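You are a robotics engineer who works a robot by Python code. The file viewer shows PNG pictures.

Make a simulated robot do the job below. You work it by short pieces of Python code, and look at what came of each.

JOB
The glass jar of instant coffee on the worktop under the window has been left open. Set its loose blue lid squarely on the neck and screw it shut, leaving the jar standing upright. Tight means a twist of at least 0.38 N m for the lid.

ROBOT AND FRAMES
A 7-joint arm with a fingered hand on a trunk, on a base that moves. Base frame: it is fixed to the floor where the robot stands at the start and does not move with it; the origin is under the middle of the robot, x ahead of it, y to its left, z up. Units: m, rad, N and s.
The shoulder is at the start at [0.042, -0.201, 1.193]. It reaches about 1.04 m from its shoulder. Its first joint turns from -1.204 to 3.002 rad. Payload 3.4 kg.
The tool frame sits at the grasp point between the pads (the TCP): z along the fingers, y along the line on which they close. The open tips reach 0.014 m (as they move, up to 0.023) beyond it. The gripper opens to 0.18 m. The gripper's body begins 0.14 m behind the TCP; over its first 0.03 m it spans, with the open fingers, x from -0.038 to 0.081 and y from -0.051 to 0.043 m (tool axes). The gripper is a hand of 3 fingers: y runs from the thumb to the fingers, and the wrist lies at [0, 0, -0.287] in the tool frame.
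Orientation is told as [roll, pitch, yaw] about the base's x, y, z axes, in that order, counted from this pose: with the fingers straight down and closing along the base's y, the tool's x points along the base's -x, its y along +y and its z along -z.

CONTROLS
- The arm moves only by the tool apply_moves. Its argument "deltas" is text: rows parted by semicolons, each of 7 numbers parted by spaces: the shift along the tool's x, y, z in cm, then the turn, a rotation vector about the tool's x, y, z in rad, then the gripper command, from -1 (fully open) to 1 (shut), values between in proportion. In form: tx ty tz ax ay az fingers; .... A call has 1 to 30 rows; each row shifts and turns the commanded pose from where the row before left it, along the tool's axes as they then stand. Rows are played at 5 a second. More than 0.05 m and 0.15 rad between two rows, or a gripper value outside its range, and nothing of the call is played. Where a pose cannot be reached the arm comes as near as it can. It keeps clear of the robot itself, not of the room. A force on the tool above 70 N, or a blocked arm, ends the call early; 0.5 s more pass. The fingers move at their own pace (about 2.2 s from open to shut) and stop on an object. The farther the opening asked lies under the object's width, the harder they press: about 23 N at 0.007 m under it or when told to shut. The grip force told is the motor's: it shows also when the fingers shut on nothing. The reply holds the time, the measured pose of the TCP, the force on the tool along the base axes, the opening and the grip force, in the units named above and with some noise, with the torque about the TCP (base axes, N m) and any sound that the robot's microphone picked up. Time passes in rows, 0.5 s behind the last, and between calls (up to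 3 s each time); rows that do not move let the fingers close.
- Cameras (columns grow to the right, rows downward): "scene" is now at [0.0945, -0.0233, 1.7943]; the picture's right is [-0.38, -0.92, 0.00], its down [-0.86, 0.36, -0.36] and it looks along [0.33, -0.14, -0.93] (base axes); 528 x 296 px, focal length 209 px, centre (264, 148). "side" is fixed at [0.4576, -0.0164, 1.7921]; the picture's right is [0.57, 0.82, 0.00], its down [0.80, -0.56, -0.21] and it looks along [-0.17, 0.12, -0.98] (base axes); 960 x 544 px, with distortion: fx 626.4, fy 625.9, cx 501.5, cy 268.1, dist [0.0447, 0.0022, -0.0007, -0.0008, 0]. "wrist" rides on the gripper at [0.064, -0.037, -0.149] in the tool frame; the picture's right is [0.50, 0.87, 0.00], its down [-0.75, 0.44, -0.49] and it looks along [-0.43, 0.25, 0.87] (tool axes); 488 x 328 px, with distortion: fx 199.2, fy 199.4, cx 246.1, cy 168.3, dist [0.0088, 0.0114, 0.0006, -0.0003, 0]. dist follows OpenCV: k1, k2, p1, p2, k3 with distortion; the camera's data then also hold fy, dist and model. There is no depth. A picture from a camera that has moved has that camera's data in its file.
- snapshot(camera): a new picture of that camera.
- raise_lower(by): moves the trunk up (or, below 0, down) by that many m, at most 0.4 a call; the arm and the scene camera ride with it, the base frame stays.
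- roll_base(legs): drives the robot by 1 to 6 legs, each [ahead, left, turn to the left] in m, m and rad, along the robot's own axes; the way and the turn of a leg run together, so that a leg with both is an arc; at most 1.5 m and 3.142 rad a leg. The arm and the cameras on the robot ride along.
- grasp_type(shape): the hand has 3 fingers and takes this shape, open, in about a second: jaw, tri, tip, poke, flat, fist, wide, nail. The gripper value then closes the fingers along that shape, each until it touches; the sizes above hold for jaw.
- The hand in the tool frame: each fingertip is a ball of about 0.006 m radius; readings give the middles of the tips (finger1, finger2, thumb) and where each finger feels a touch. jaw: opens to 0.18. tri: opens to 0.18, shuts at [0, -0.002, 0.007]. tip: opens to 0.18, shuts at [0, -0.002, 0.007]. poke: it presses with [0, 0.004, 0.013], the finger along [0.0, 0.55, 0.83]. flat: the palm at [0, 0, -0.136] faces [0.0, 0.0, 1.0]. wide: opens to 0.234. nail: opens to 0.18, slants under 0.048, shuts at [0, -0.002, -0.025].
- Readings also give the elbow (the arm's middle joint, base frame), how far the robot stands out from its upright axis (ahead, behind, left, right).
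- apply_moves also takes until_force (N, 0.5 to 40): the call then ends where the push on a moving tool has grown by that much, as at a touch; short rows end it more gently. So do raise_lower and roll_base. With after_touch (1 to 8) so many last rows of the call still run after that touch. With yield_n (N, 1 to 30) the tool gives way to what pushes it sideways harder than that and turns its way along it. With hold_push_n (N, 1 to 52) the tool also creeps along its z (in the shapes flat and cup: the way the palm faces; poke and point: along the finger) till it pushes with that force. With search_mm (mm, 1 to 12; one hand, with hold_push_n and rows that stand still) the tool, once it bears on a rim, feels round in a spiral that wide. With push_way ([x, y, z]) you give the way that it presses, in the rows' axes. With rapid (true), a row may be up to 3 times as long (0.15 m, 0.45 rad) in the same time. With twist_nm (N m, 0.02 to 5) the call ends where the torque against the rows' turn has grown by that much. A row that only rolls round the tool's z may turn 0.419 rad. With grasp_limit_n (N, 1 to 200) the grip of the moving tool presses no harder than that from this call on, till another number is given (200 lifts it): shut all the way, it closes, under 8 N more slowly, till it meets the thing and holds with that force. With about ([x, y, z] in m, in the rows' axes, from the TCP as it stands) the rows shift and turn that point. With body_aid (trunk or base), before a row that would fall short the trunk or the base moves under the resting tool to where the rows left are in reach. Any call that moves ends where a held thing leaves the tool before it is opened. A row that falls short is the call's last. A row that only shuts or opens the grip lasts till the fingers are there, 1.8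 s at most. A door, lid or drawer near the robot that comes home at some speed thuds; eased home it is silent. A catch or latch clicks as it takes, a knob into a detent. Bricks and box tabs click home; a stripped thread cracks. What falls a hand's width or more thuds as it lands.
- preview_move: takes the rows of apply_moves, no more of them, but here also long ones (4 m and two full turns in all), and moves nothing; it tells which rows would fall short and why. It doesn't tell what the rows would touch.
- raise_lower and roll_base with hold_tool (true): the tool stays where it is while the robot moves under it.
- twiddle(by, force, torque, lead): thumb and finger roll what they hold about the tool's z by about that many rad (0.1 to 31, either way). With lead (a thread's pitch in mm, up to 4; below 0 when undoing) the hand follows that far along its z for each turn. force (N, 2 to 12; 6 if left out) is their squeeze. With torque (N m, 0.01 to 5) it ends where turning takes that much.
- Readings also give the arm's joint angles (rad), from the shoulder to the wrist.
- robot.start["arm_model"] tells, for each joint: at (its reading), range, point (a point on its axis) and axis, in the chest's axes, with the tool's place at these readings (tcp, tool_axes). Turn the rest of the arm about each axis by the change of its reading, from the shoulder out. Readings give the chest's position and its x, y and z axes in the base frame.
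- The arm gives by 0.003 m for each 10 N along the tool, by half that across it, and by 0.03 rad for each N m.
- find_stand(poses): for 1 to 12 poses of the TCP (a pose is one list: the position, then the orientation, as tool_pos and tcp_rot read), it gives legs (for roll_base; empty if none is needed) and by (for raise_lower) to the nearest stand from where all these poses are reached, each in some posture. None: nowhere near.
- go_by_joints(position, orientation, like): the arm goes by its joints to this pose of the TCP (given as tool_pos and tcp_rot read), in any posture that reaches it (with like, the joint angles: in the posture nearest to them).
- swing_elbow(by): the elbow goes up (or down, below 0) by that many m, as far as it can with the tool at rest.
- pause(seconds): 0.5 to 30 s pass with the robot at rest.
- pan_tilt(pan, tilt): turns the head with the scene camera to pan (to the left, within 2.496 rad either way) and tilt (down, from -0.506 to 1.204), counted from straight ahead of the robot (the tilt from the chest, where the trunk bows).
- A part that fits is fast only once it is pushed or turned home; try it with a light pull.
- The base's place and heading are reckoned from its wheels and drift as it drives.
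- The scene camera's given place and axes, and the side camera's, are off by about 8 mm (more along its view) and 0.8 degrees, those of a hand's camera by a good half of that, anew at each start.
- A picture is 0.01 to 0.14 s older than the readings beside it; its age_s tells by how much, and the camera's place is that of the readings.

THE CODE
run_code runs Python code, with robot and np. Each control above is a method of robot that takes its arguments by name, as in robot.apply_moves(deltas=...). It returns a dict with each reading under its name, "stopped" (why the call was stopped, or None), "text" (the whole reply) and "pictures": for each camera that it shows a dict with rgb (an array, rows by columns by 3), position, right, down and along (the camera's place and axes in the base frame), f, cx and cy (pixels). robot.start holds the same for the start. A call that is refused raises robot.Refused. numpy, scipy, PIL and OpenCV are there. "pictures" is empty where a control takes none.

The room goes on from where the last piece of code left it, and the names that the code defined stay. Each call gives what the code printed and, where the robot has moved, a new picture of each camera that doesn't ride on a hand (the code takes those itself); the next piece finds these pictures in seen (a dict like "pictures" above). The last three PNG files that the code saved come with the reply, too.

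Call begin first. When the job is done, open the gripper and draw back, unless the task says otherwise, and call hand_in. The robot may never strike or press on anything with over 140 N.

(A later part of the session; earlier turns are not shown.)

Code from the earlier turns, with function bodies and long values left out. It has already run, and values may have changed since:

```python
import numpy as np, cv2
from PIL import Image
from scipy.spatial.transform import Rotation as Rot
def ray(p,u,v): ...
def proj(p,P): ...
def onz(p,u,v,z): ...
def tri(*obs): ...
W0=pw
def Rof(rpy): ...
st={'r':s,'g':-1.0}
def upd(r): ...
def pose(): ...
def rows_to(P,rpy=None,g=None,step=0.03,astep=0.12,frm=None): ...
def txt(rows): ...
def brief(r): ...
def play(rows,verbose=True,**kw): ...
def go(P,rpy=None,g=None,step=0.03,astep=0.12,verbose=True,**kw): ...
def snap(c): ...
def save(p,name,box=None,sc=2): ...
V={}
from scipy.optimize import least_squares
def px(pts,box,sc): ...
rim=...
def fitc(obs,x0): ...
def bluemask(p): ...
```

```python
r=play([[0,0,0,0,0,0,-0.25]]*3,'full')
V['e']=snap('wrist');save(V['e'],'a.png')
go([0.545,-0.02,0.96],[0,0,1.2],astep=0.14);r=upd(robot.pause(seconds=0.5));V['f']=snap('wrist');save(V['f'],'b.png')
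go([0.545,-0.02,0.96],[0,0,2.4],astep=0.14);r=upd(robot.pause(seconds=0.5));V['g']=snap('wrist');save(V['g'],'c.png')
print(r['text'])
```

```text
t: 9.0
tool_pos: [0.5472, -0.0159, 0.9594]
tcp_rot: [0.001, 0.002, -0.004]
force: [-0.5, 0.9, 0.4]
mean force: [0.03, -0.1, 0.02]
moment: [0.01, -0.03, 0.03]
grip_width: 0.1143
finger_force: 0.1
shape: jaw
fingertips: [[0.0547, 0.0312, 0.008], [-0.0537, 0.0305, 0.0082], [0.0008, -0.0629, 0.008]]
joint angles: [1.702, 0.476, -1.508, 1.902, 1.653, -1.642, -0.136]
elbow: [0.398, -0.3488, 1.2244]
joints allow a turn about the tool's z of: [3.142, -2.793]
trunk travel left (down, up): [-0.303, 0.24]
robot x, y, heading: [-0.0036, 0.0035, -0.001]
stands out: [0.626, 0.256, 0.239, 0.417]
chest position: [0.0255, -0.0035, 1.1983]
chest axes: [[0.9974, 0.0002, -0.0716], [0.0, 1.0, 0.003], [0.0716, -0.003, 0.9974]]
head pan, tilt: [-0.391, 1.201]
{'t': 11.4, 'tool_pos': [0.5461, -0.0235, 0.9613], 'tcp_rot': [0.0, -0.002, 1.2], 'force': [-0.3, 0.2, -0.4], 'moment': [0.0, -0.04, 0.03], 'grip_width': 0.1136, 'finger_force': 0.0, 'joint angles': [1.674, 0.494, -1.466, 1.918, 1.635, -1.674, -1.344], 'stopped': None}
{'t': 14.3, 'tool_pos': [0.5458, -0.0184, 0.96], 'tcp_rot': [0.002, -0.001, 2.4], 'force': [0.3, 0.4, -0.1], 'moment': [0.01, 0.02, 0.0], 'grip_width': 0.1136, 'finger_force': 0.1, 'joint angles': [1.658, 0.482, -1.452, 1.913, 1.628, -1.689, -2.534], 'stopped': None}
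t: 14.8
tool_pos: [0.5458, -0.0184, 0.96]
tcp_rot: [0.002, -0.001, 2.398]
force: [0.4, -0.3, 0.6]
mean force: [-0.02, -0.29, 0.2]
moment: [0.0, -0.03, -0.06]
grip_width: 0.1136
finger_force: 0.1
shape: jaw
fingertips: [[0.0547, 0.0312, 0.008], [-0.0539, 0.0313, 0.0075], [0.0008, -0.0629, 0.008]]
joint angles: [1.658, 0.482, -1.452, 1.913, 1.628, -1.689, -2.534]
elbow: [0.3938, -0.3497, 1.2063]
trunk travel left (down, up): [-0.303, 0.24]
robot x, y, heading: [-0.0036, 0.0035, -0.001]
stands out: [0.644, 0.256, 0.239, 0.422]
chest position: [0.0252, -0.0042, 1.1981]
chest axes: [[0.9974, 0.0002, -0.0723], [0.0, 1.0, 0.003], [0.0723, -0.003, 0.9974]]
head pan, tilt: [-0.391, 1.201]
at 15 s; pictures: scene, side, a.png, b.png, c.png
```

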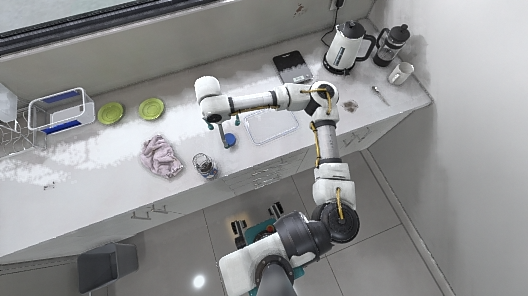

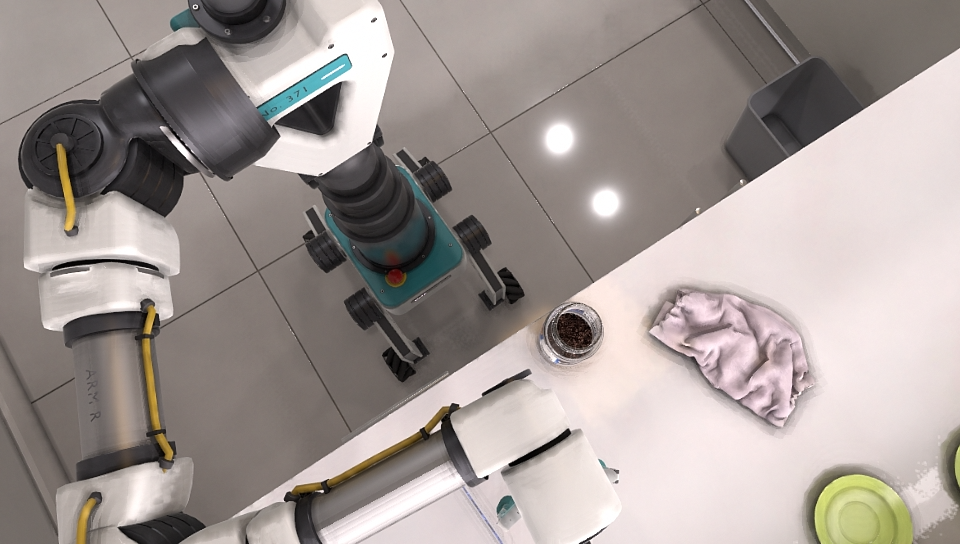

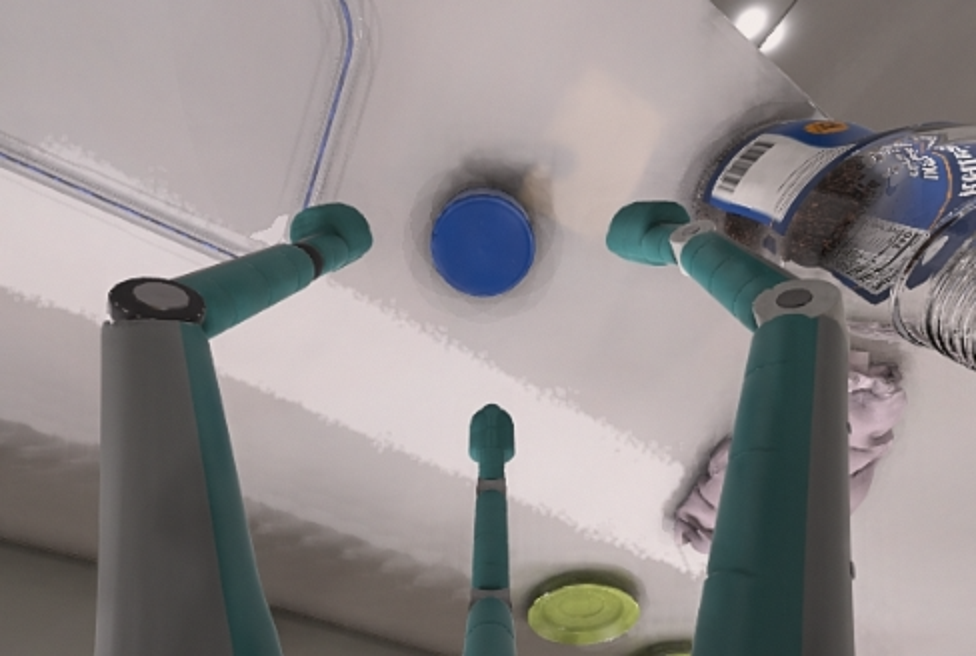

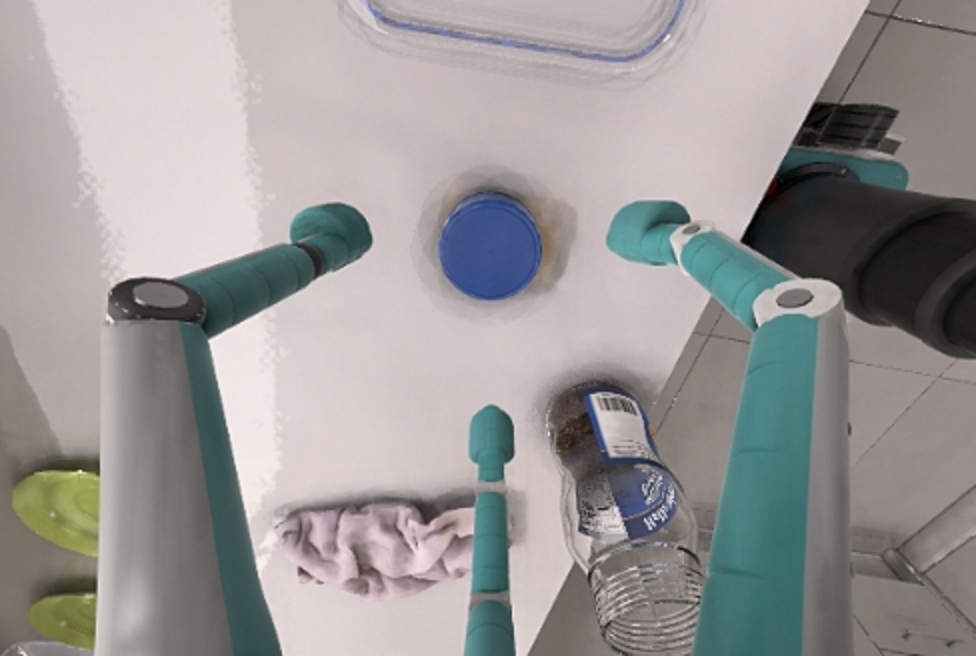

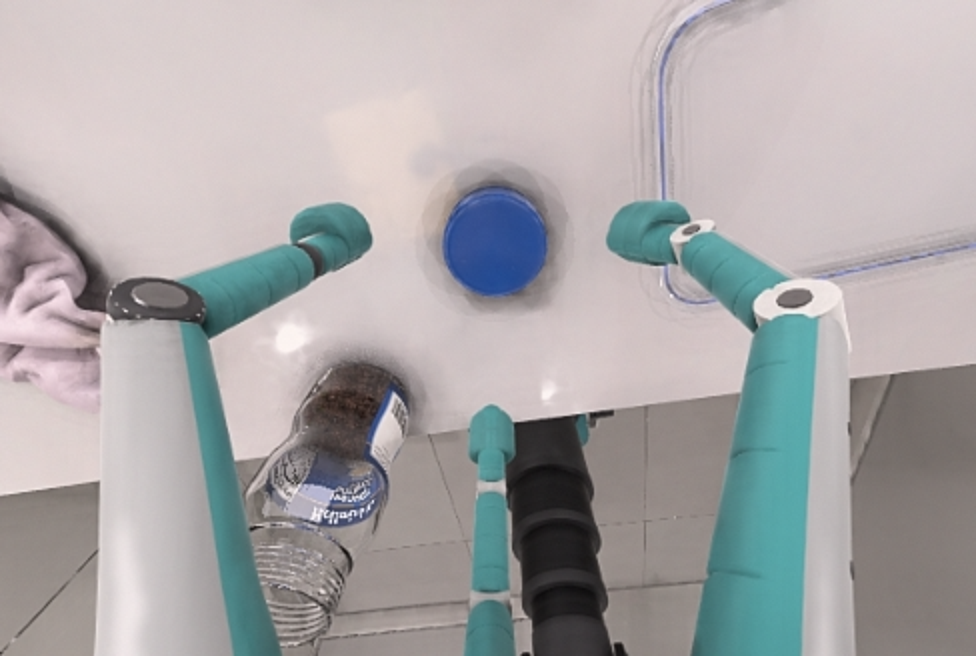

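```python
TCAM=dict(pos=None)
def outline(p,seed=None,n=48):
    a=p['rgb'].astype(np.float32)
    b=(a[...,2]-a[...,0])
    m=((b>40)&(a[...,2]-a[...,1]>25)).astype(np.uint8)
    k,lab,stt,cen=cv2.connectedComponentsWithStats(m)
    i=1+np.argmax(stt[1:,4]) if seed is None else lab[int(seed[1]),int(seed[0])]
    c=cen[i];rr=np.sqrt(stt[i,4]/np.pi)
    from scipy.ndimage import map_coordinates
    pts=[]
    for t in np.linspace(0,2*np.pi,n,endpoint=False):
        s_=np.arange(0.6*rr,1.5*rr,0.1)
        xs=c[0]+s_*np.cos(t);ys=c[1]+s_*np.sin(t)
        v=map_coordinates(b,[ys,xs],order=1)
        inside=np.median(v[(s_>0.75*rr)&(s_<0.85*rr)]);out=np.median(v[s_>1.3*rr])
        j=np.where(v>(inside+out)/2)[0]
        if len(j): pts.append((xs[j[-1]],ys[j[-1]]))
    return np.array(pts)
def corr(p,c):
    # c: rotvec (cam axes) 3, translation (cam axes) 3
    A=np.stack([p['right'],p['down'],p['along']],1)
    q=dict(p);B=A@Rot.from_rotvec(c[:3]).as_matrix()
    q['right'],q['down'],q['along']=B[:,0],B[:,1],B[:,2]
    q['position']=p['position']+A@c[3:6]
    return q
TH=np.linspace(0,2*np.pi,120,endpoint=False)
def circ(x,y,z,r): return np.stack([x+r*np.cos(TH),y+r*np.sin(TH),np.full_like(TH,z)],1)
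def silres(p,pts,x,y,zt,zb,r):
    U=proj(p,np.vstack([circ(x,y,zt,r),circ(x,y,zb,r)]))
    from scipy.spatial import ConvexHull
    E=ConvexHull(U).equations
    return (pts@E[:,:2].T+E[:,2]).max(1)
O={k:outline(V[k],seed=(244,122) if k!='c' else (245,109)) for k in 'cdefg'}
O['0']=outline(W0,seed=(79,106));V['0']=W0
O['0']=O['0'][O['0'][:,0]<94]
def res(x):
    c=x[5:11];o=[]
    for k in O: o+=list(silres(corr(V[k],c),O[k],x[0],x[1],x[2],x[2]-x[3],x[4])/0.5/2)
    for k in rim:
        q=corr(V[k],c)
        for u,v in rim[k]:
            Q=onz(q,u,v,x[13]); o.append((np.hypot(Q[0]-x[11],Q[1]-x[12])-x[14])/0.001)
    o+=list(c[:3]/0.008)+list(c[3:]/0.004)
    return np.array(o)
F=least_squares(res,[.545,-.02,.868,.018,.033,0,0,0,0,0,0,.44,.115,1.008,.028],x_scale=0.01,diff_step=None)
print(F.x.round(4),np.sqrt(np.mean(F.fun**2)))
print(np.sqrt(np.diag(np.linalg.inv(F.jac.T@F.jac))).round(4))
CAL=F.x[5:11]
save(V['f'],'a.png',(205,85,285,165),10)
save(V['f'],'b.png',(255,175,375,328),6)
```

```text
[ 0.5474 -0.0217  0.8685  0.0155  0.0317 -0.0077 -0.0018 -0.0047  0.002
 -0.0044 -0.0024  0.437   0.1145  1.0077  0.0285] 0.5934927666382438
[0.0002 0.0001 0.0044 0.0015 0.0003 0.0031 0.0024 0.0017 0.0006 0.0022
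 0.0035 0.0006 0.0004 0.004  0.0002]
at 15 s; pictures: a.png, b.png
```

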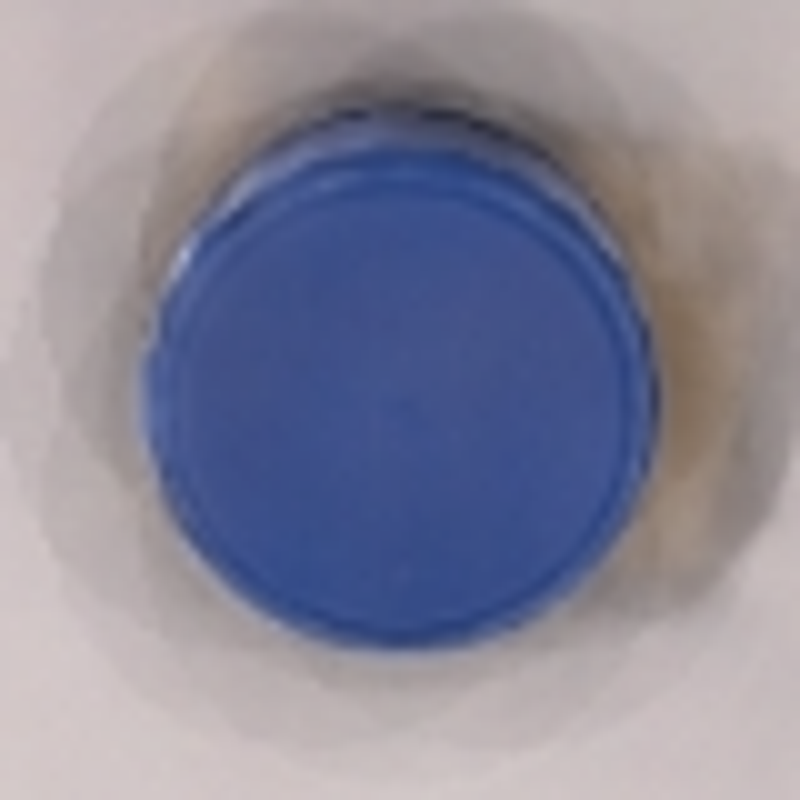

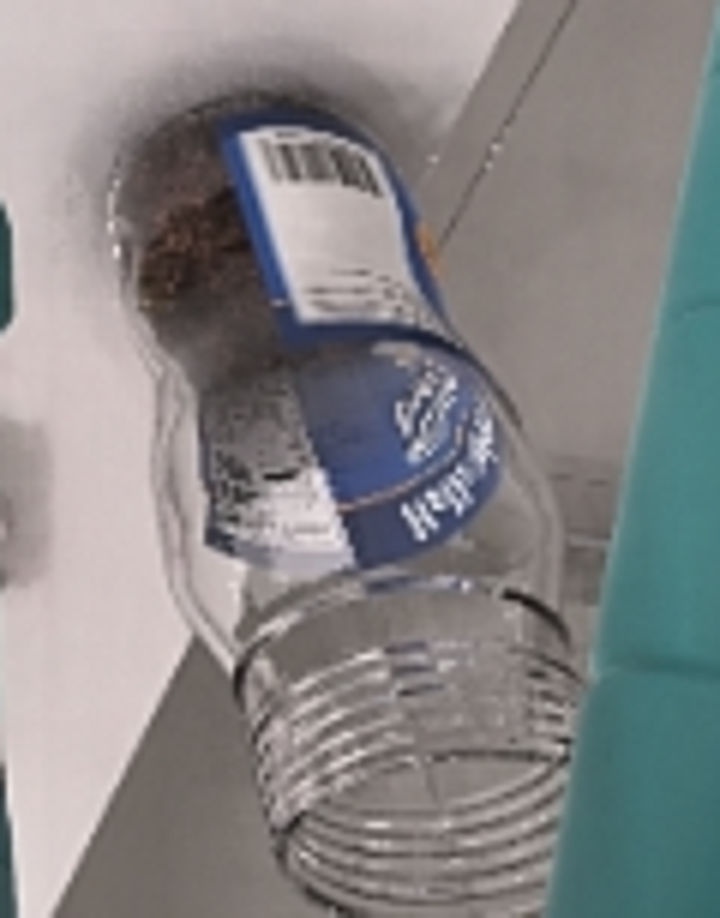

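```python
go([0.545,-0.02,1.055],[0,0,2.4])
go([0.437,0.1145,1.055],[0,0,2.4]);upd(robot.pause(seconds=0.5));V['h']=snap('wrist');save(V['h'],'a.png',(195,80,295,180),9)
brief(st['r'])
go([0.437,0.1145,1.055],[0,0,0.6],astep=0.14);upd(robot.pause(seconds=0.5));V['i']=snap('wrist');save(V['i'],'b.png',(195,80,295,180),9)
brief(st['r'])
go([0.437,0.1145,1.055],[0,0,-1.2],astep=0.14);upd(robot.pause(seconds=0.5));V['j']=snap('wrist');save(V['j'],'c.png',(195,80,295,180),9)
brief(st['r'])
```

```text
{'t': 16.1, 'tool_pos': [0.5447, -0.0189, 1.0538], 'tcp_rot': [0.0, -0.004, 2.407], 'force': [-0.6, -0.8, -0.9], 'moment': [0.03, 0.01, 0.02], 'grip_width': 0.1136, 'finger_force': 0.1, 'joint angles': [1.78, 0.457, -1.356, 1.848, 1.772, -1.799, -2.55], 'stopped': None}
{'t': 17.8, 'tool_pos': [0.4381, 0.113, 1.0569], 'tcp_rot': [0.0, 0.003, 2.402], 'force': [-0.1, 0.2, 0.0], 'moment': [0.01, 0.0, -0.01], 'grip_width': 0.1137, 'finger_force': 0.1, 'joint angles': [1.866, 0.204, -1.396, 1.948, 1.859, -1.693, -2.189], 'stopped': None}
{'t': 18.3, 'tool_pos': [0.4384, 0.1127, 1.057], 'tcp_rot': [0.0, 0.002, 2.402], 'force': [-0.6, -0.4, 0.6], 'moment': [0.01, 0.01, 0.02], 'grip_width': 0.1137, 'finger_force': 0.0, 'joint angles': [1.864, 0.202, -1.396, 1.946, 1.859, -1.693, -2.19], 'stopped': None}
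{'t': 21.4, 'tool_pos': [0.4349, 0.1144, 1.0523], 'tcp_rot': [0.002, -0.001, 0.592], 'force': [0.7, 0.3, 0.0], 'moment': [-0.01, 0.01, 0.01], 'grip_width': 0.1137, 'finger_force': 0.1, 'joint angles': [2.014, 0.211, -1.553, 1.953, 1.95, -1.522, -0.426], 'stopped': None}
{'t': 21.9, 'tool_pos': [0.4348, 0.1145, 1.0524], 'tcp_rot': [0.004, -0.001, 0.592], 'force': [0.0, 0.1, 0.4], 'moment': [-0.03, -0.03, 0.01], 'grip_width': 0.1137, 'finger_force': 0.1, 'joint angles': [2.012, 0.211, -1.553, 1.953, 1.95, -1.522, -0.428], 'stopped': None}
{'t': 25.0, 'tool_pos': [0.438, 0.1132, 1.0538], 'tcp_rot': [-0.003, -0.001, -1.198], 'force': [0.1, 0.1, 0.7], 'moment': [0.01, 0.01, -0.05], 'grip_width': 0.1137, 'finger_force': 0.0, 'joint angles': [2.258, 0.162, -1.782, 1.923, 2.135, -1.3, 1.239], 'stopped': None}
{'t': 25.5, 'tool_pos': [0.4385, 0.1137, 1.0542], 'tcp_rot': [-0.003, -0.001, -1.196], 'force': [0.0, -1.4, 0.1], 'moment': [-0.02, -0.02, 0.02], 'grip_width': 0.1137, 'finger_force': 0.0, 'joint angles': [2.258, 0.162, -1.78, 1.92, 2.135, -1.302, 1.236], 'stopped': None}
at 26 s; pictures: scene, side, a.png, b.png, c.png
```

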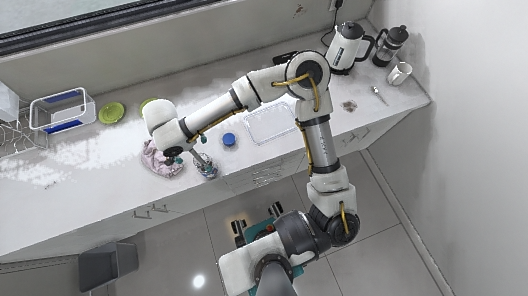

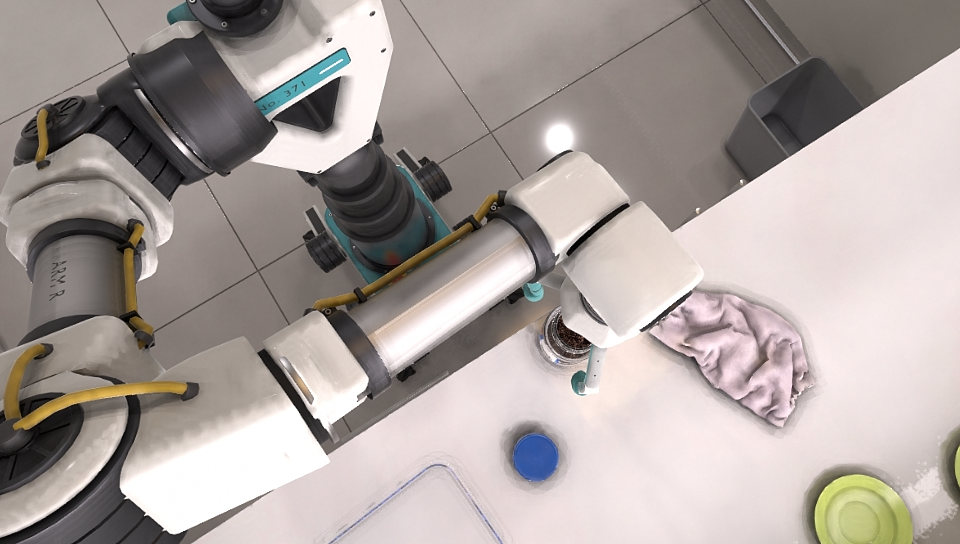

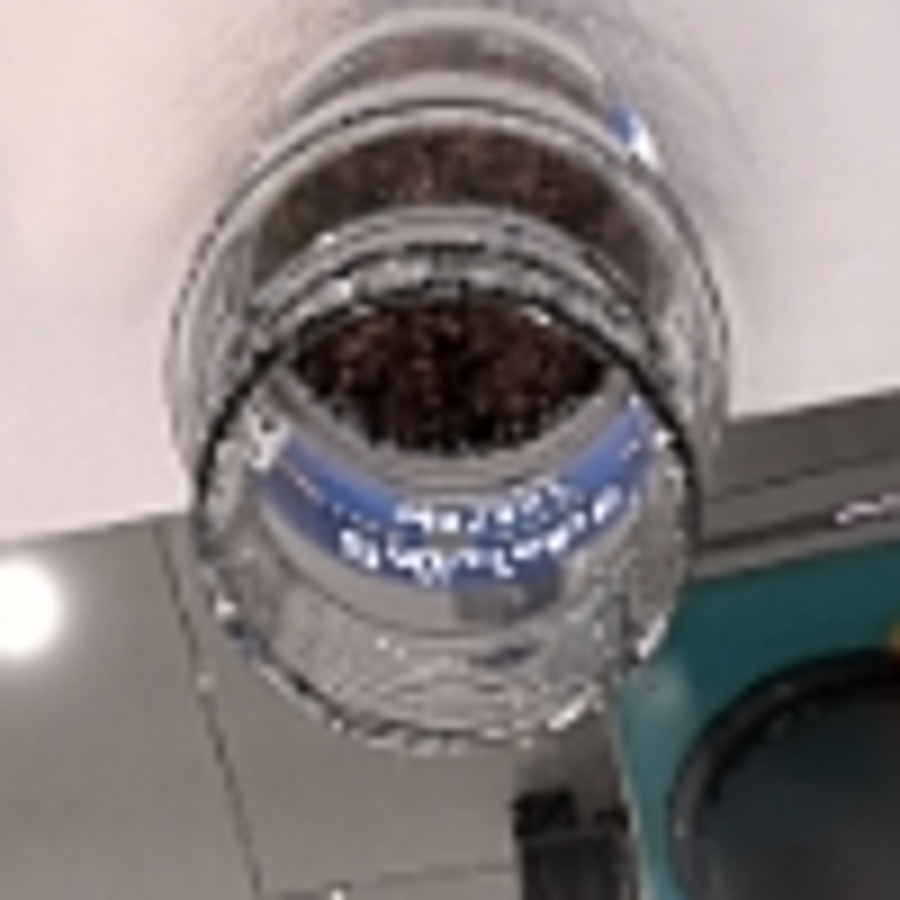

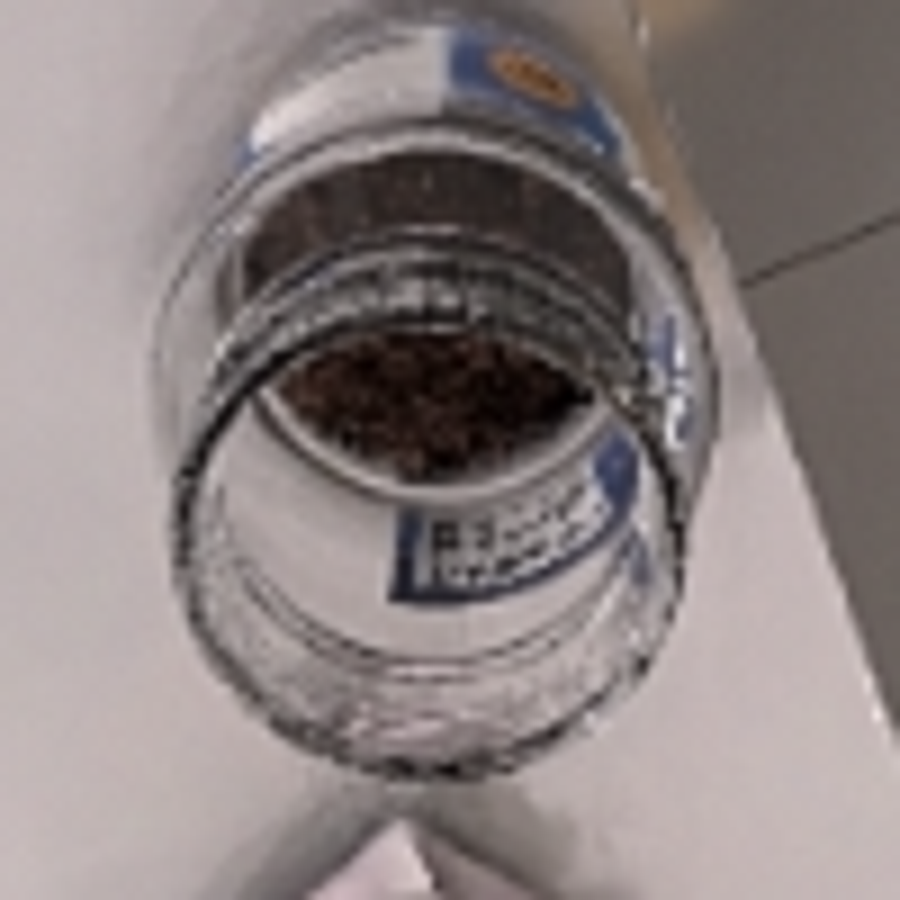

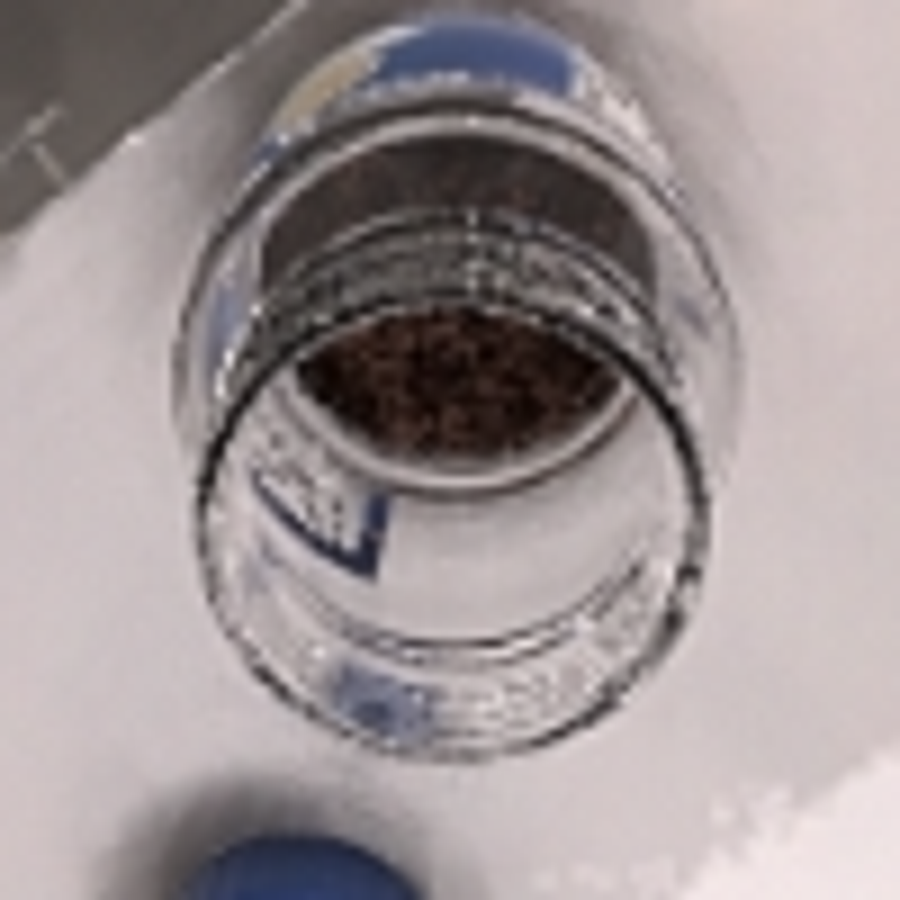

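```python
B=(195,80)
rim['h']=px([(200,510),(225,410),(300,328),(440,290),(570,320),(660,400),(693,500),(675,600),(600,695),(450,745),(320,712),(235,630)],B,9)
rim['i']=px([(182,540),(205,440),(280,358),(430,315),(560,350),(650,440),(680,540),(650,660),(560,745),(440,772),(310,742),(215,650)],B,9)
rim['j']=px([(204,520),(225,425),(300,342),(450,298),(590,335),(675,425),(703,520),(675,630),(590,718),(460,755),(330,725),(240,645)],B,9)
F=least_squares(res,F.x,x_scale=0.01)
print(F.x.round(4),np.sqrt(np.mean(F.fun**2)))
print(np.sqrt(np.diag(np.linalg.inv(F.jac.T@F.jac))).round(4))
CAL=F.x[5:11]
for k in rim:
    q=corr(V[k],CAL)
    r_=least_squares(lambda x:[1000*(np.hypot(*(onz(q,u,v,F.x[13])[:2]-x[:2]))-x[2]) for u,v in rim[k]],[.437,.114,.028],x_scale=.01)
    print(k,r_.x.round(4))
# worktop's edge
q=corr(V['j'],CAL)
print([onz(q,*px([p_],B,9)[0],0.851) for p_ in [(300,0),(130,140),(0,245)]])
```

```text
[ 0.5473 -0.0216  0.8707  0.0158  0.0314 -0.005  -0.0049 -0.0064  0.003
 -0.0032 -0.0016  0.4376  0.1153  1.0065  0.0287] 0.6157007710513938
[0.0001 0.0001 0.0041 0.0015 0.0002 0.0028 0.0016 0.0014 0.0004 0.0021
 0.0035 0.0002 0.0002 0.004  0.0001]
a [0.4379 0.1148 0.0288]
b [0.4383 0.1156 0.0284]
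c [0.4366 0.1154 0.0281]
h [0.4375 0.1159 0.029 ]
i [0.4368 0.1145 0.0286]
j [0.4373 0.1156 0.0289]
[array([0.38568859, 0.11851623, 0.851     ]), array([0.384131  , 0.07767366, 0.851     ]), array([0.3826171, 0.0445679, 0.851    ])]
at 26 s; pictures: none, as the robot has not moved
```

```python
JAR=np.array([0.4376,0.1153]);LID=np.array([0.5473,-0.0216])
go([0.50,0.03,1.07],[0,0,0.6],astep=0.14)
go([*LID,1.0],[0,0,2.4],astep=0.14)
go([*LID,0.90],[0,0,2.4],g=0.0,step=0.02)
def settle(P,rpy,n=3,tol=0.0006):
    for i in range(n):
        r=upd(robot.pause(seconds=0.5))
        p,R=pose();e=np.array(P)-p;a=np.linalg.norm(Rot.from_matrix(R.T@Rof(rpy)).as_rotvec())
        print('err',(e*1000).round(1),round(a,4))
        if np.linalg.norm(e)<tol and a<0.004: break
        go(P,rpy,verbose=False)
    brief(st['r'])
settle([*LID,0.90],[0,0,2.4])
V['k']=snap('wrist');save(V['k'],'a.png')
print(st['r']['text'])
```

```text
{'t': 28.9, 'tool_pos': [0.4991, 0.0286, 1.0715], 'tcp_rot': [-0.007, 0.002, 0.603], 'force': [0.2, 0.4, 0.3], 'moment': [0.0, -0.01, -0.03], 'grip_width': 0.1137, 'finger_force': 0.1, 'joint angles': [2.049, 0.382, -1.567, 1.901, 1.97, -1.604, -0.649], 'stopped': None}
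{'t': 32.1, 'tool_pos': [0.5476, -0.0181, 0.9997], 'tcp_rot': [-0.005, 0.002, 2.397], 'force': [1.1, -0.5, 0.1], 'moment': [0.02, -0.02, -0.04], 'grip_width': 0.1137, 'finger_force': 0.0, 'joint angles': [1.792, 0.48, -1.503, 1.89, 1.733, -1.658, -2.548], 'stopped': None}
{'t': 33.8, 'tool_pos': [0.5485, -0.0229, 0.8991], 'tcp_rot': [0.001, -0.003, 2.398], 'force': [-0.5, -0.5, 0.8], 'moment': [-0.01, 0.02, 0.01], 'grip_width': 0.0895, 'finger_force': 0.1, 'joint angles': [1.662, 0.494, -1.604, 1.92, 1.578, -1.545, -2.543], 'stopped': None}
err [-1.3  1.7  0.5] 0.0055
err [-0.2 -1.1 -0.8] 0.0046
err [-1.  -1.4 -2.1] 0.0046
{'t': 37.0, 'tool_pos': [0.5453, -0.0214, 0.8996], 'tcp_rot': [0.001, -0.005, 2.407], 'force': [0.4, 0.0, -0.6], 'moment': [0.01, 0.02, -0.03], 'grip_width': 0.0895, 'finger_force': 0.0, 'joint angles': [1.658, 0.497, -1.614, 1.923, 1.576, -1.531, -2.552], 'stopped': None}
t: 37.0
tool_pos: [0.5453, -0.0214, 0.8996]
tcp_rot: [0.001, -0.005, 2.407]
force: [0.4, 0.0, -0.6]
moment: [0.01, 0.02, -0.03]
grip_width: 0.0895
finger_force: 0.0
shape: jaw
fingertips: [[0.043, 0.0263, 0.0059], [-0.044, 0.025, 0.0065], [-0.0006, -0.0514, 0.0073]]
joint angles: [1.658, 0.497, -1.614, 1.923, 1.576, -1.531, -2.552]
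elbow: [0.3919, -0.3581, 1.2026]
joints allow a turn about the tool's z of: [5.585, -0.349]
trunk travel left (down, up): [-0.302, 0.24]
robot x, y, heading: [-0.0036, 0.0035, -0.001]
stands out: [0.645, 0.256, 0.239, 0.424]
chest position: [0.0245, -0.0038, 1.1982]
chest axes: [[0.9974, 0.0002, -0.0719], [0.0, 1.0, 0.0031], [0.0719, -0.0031, 0.9974]]
head pan, tilt: [-0.391, 1.201]
at 37 s; pictures: scene, side, a.png
```

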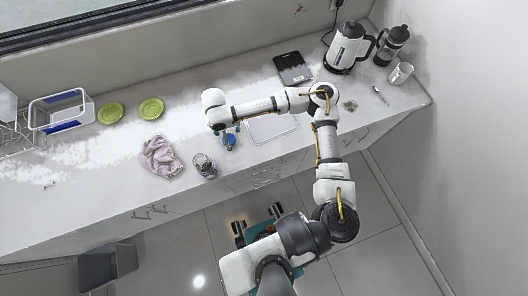

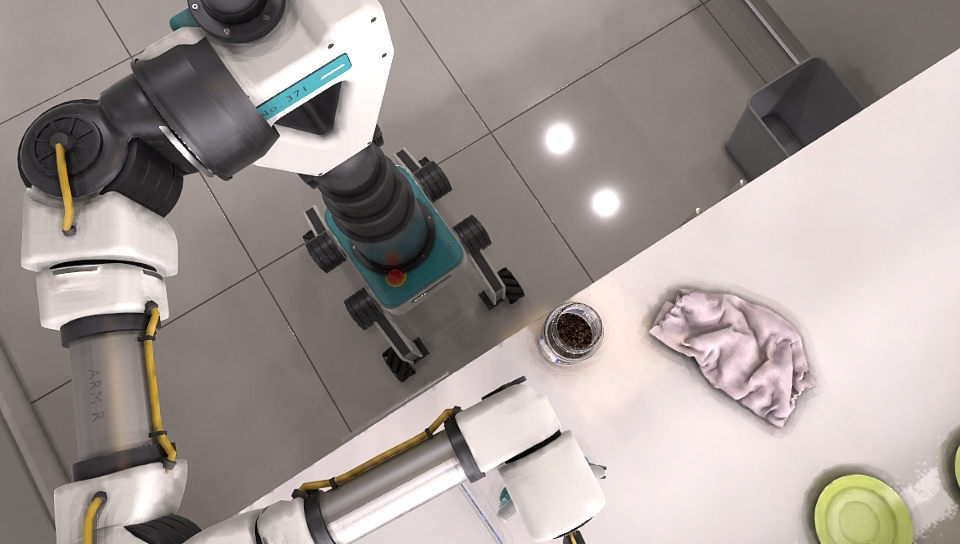

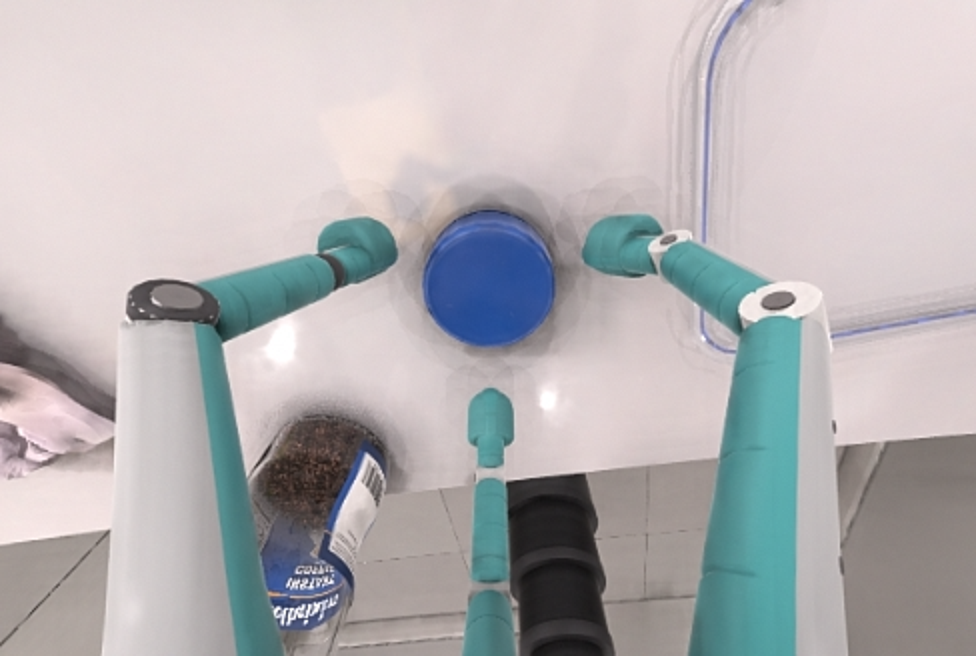

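```python
r=go([0.5465,-0.0216,0.858],[0,0,2.4],step=0.002,until_force=3,verbose='full')
V['l']=snap('wrist');save(V['l'],'a.png')
```

```text
t: 41.5
tool_pos: [0.5454, -0.0241, 0.8631]
tcp_rot: [0.006, -0.002, 2.396]
force: [0.4, -1.2, 1.7]
moment: [0.03, -0.08, -0.05]
grip_width: 0.09
finger_force: 0.0
shape: jaw
fingertips: [[0.043, 0.0263, 0.0059], [-0.0448, 0.0257, 0.0072], [-0.0006, -0.0514, 0.0073]]
touch: [-, -, [0.0005, -0.0551, 0.0143]]
joint angles: [1.606, 0.492, -1.646, 1.913, 1.515, -1.503, -2.545]
elbow: [0.3949, -0.3543, 1.1859]
joints allow a turn about the tool's z of: [5.585, -0.349]
trunk travel left (down, up): [-0.305, 0.238]
robot x, y, heading: [-0.0037, 0.0035, -0.001]
stands out: [0.645, 0.256, 0.239, 0.424]
chest position: [0.0241, -0.0038, 1.1982]
chest axes: [[0.9974, 0.0002, -0.0716], [0.0, 1.0, 0.0031], [0.0716, -0.0031, 0.9974]]
head pan, tilt: [-0.391, 1.201]
stopped in row 20: the force on the tool changed by as much as was asked; the commanded pose now lies on the row's line, as far along as the tool got
at 41 s; pictures: scene, side, a.png
```

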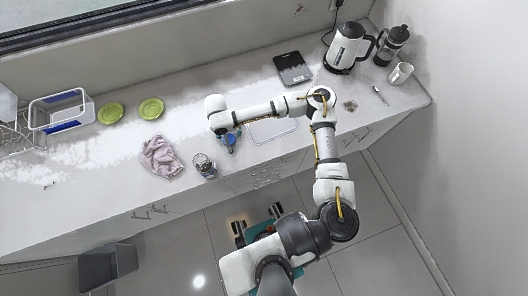

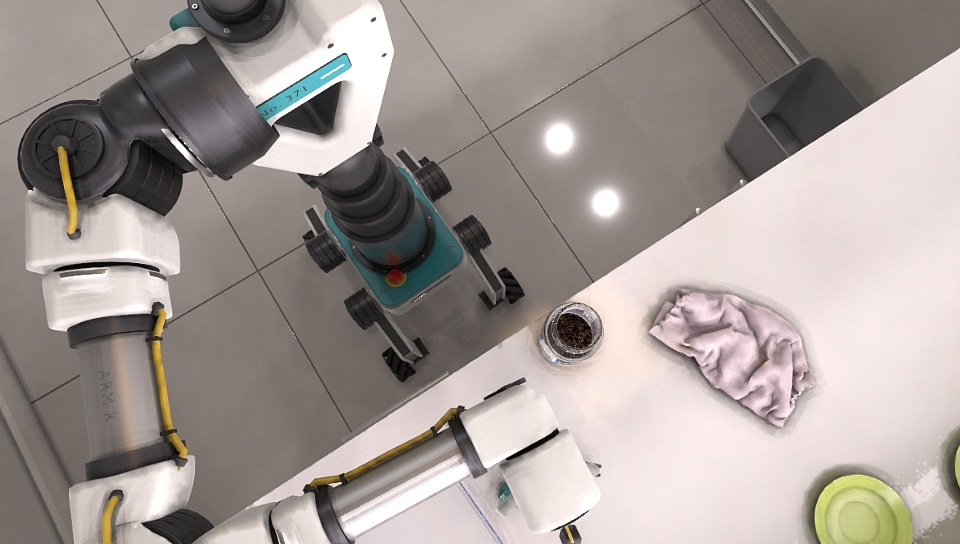

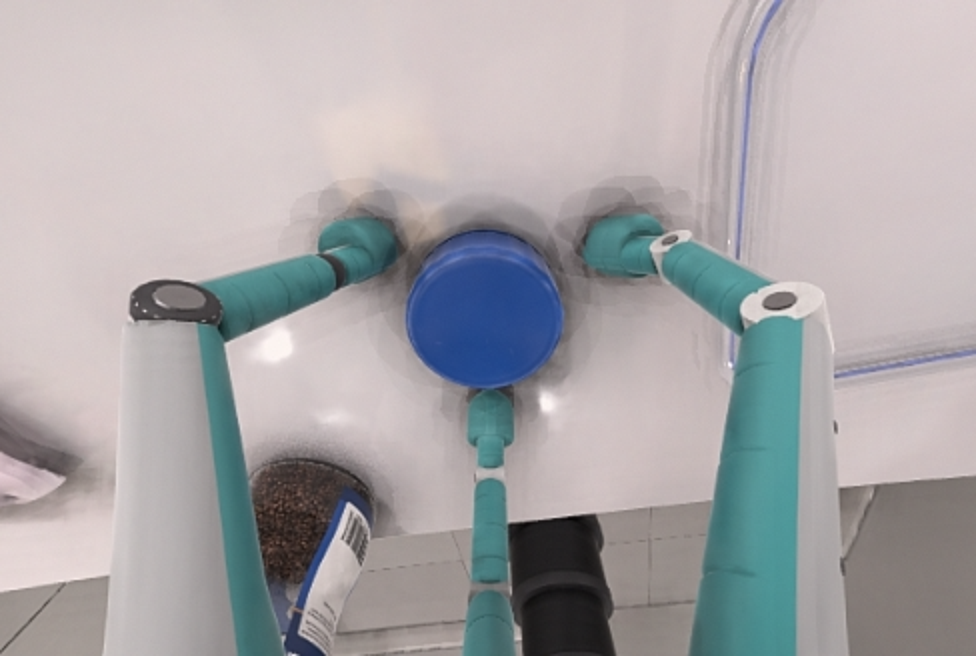

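```python
save(V['l'],'a.png',(190,100,300,210),8)
O['k']=outline(V['k'],seed=(244,140));O['l']=outline(V['l'],seed=(242,155))
O['l']=O['l'][O['l'][:,1]<190]
res0=res
def res2(x): return np.r_[res0(x),(x[2]-x[3]-0.849)/0.0007]
F=least_squares(res2,F.x,x_scale=0.01,loss='soft_l1')
print(F.x.round(4),np.sqrt(np.mean(F.fun**2)))
print(np.sqrt(np.diag(np.linalg.inv(F.jac.T@F.jac))).round(4))
CAL=F.x[5:11]
def overlay(p,curves,name,box,sc):
    a=p['rgb'][box[1]:box[3],box[0]:box[2]]
    im=cv2.resize(np.ascontiguousarray(a),None,fx=sc,fy=sc,interpolation=cv2.INTER_CUBIC)
    for C,col in curves:
        U=(proj(p,C)-np.array(box[:2])+.5)*sc-.5
        for u in U: cv2.circle(im,(int(round(u[0])),int(round(u[1]))),1,col,-1)
    Image.fromarray(im).save(name)
x=F.x
overlay(corr(V['l'],CAL),[(circ(x[0],x[1],x[2],x[4]),(255,0,0)),(circ(x[0],x[1],x[2]-x[3],x[4]),(0,255,0))],'b.png',(190,100,300,210),8)
```

```text
[ 5.4710e-01 -2.1600e-02  8.6990e-01  2.0900e-02  3.1300e-02  3.0000e-04
 -3.0000e-03 -6.9000e-03  2.6000e-03 -2.4000e-03 -5.0000e-04  4.3750e-01
  1.1530e-01  1.0059e+00  2.8700e-02] 0.6772036908068199
[0.0002 0.0001 0.0015 0.0014 0.0002 0.0026 0.0014 0.0015 0.0003 0.0009
 0.0013 0.0002 0.0002 0.0015 0.0002]
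at 41 s; pictures: a.png, b.png
```

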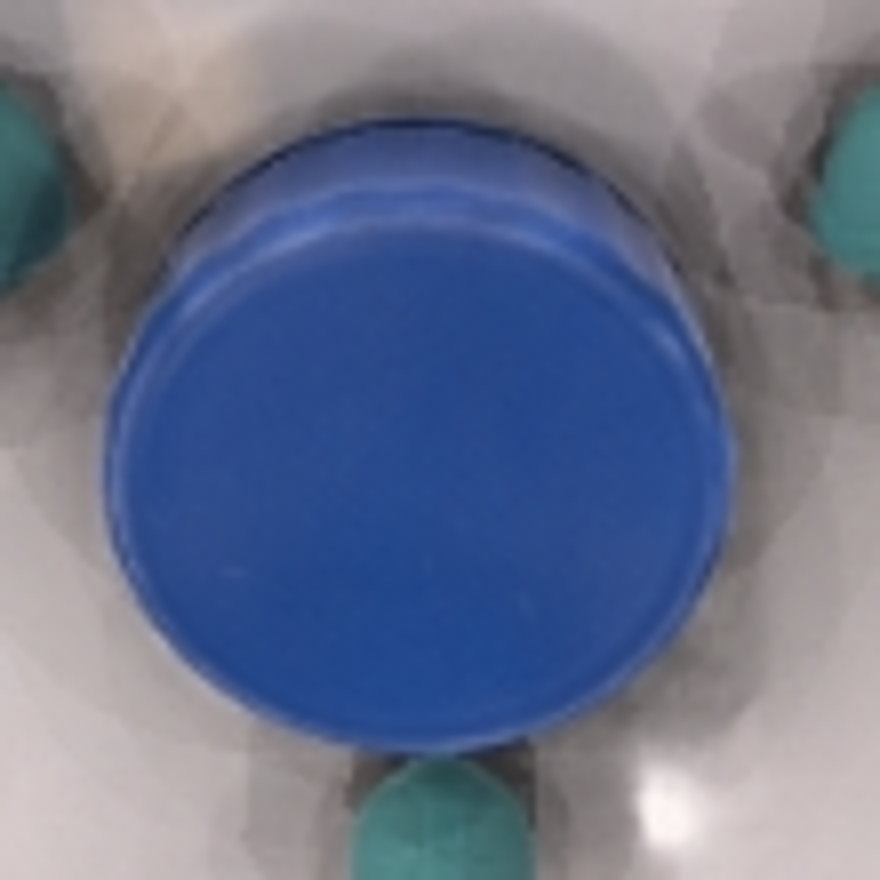

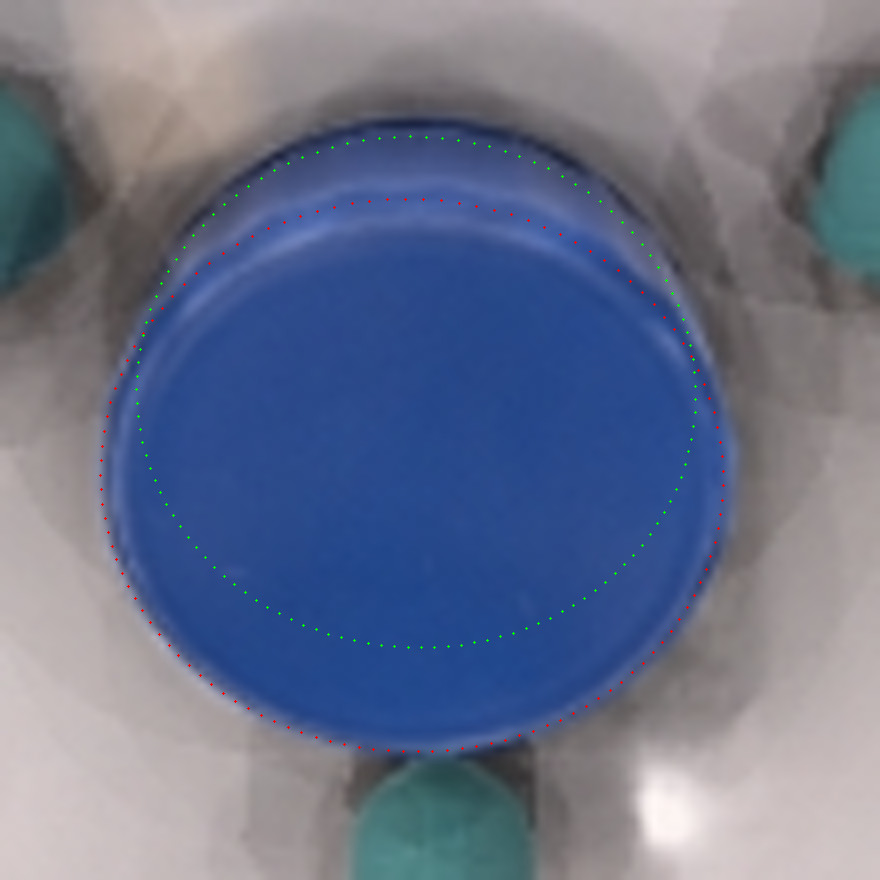

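```python
go([0.5468,-0.0220,0.8685],[0,0,2.4])
settle([0.5471,-0.0216,0.8685],[0,0,2.4],n=3,tol=0.0012)
r=play([[0,0,0,0,0,0,0.15]]*2+[[0,0,0,0,0,0,1]]*4,'full',grasp_limit_n=7)
V['m']=snap('wrist');save(V['m'],'a.png')
```

```text
{'t': 42.4, 'tool_pos': [0.5466, -0.0216, 0.8695], 'tcp_rot': [-0.003, 0.003, 2.396], 'force': [-0.1, -0.4, -0.3], 'moment': [-0.01, -0.02, 0.0], 'grip_width': 0.0892, 'finger_force': 0.1, 'joint angles': [1.611, 0.496, -1.641, 1.922, 1.513, -1.503, -2.538], 'stopped': None}
err [ 0.7  0.1 -1. ] 0.0065
err [ 0.7  0.5 -0.8] 0.0088
err [-0.6 -0.1 -0.1] 0.0071
{'t': 45.6, 'tool_pos': [0.547, -0.0216, 0.8689], 'tcp_rot': [0.002, -0.001, 2.396], 'force': [-0.9, 1.0, -0.2], 'moment': [0.01, 0.0, 0.0], 'grip_width': 0.0892, 'finger_force': 0.1, 'joint angles': [1.609, 0.489, -1.641, 1.911, 1.517, -1.504, -2.541], 'stopped': None}
t: 47.8
tool_pos: [0.547, -0.0217, 0.8689]
tcp_rot: [0.002, -0.001, 2.396]
force: [0.6, 0.7, 0.1]
mean force: [-0.02, -0.02, 0.01]
moment: [0.01, 0.0, 0.0]
grip_width: 0.06
finger_force: 7.2
shape: jaw
fingertips: [[0.032, 0.0194, 0.0069], [-0.0313, 0.0183, 0.0077], [0.0004, -0.0362, 0.0067]]
touch: [[0.0294, 0.0154, 0.0067], [-0.0286, 0.0163, 0.0063], [-0.0004, -0.0327, 0.0074]]
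joint angles: [1.609, 0.489, -1.641, 1.911, 1.517, -1.504, -2.541]
elbow: [0.3953, -0.3538, 1.1828]
joints allow a turn about the tool's z of: [5.585, -0.349]
trunk travel left (down, up): [-0.305, 0.238]
robot x, y, heading: [-0.0036, 0.0035, -0.001]
stands out: [0.646, 0.256, 0.239, 0.422]
chest position: [0.0244, -0.0037, 1.1982]
chest axes: [[0.9974, 0.0002, -0.0718], [0.0, 1.0, 0.003], [0.0718, -0.003, 0.9974]]
head pan, tilt: [-0.391, 1.201]
at 48 s; pictures: scene, side, a.png
```

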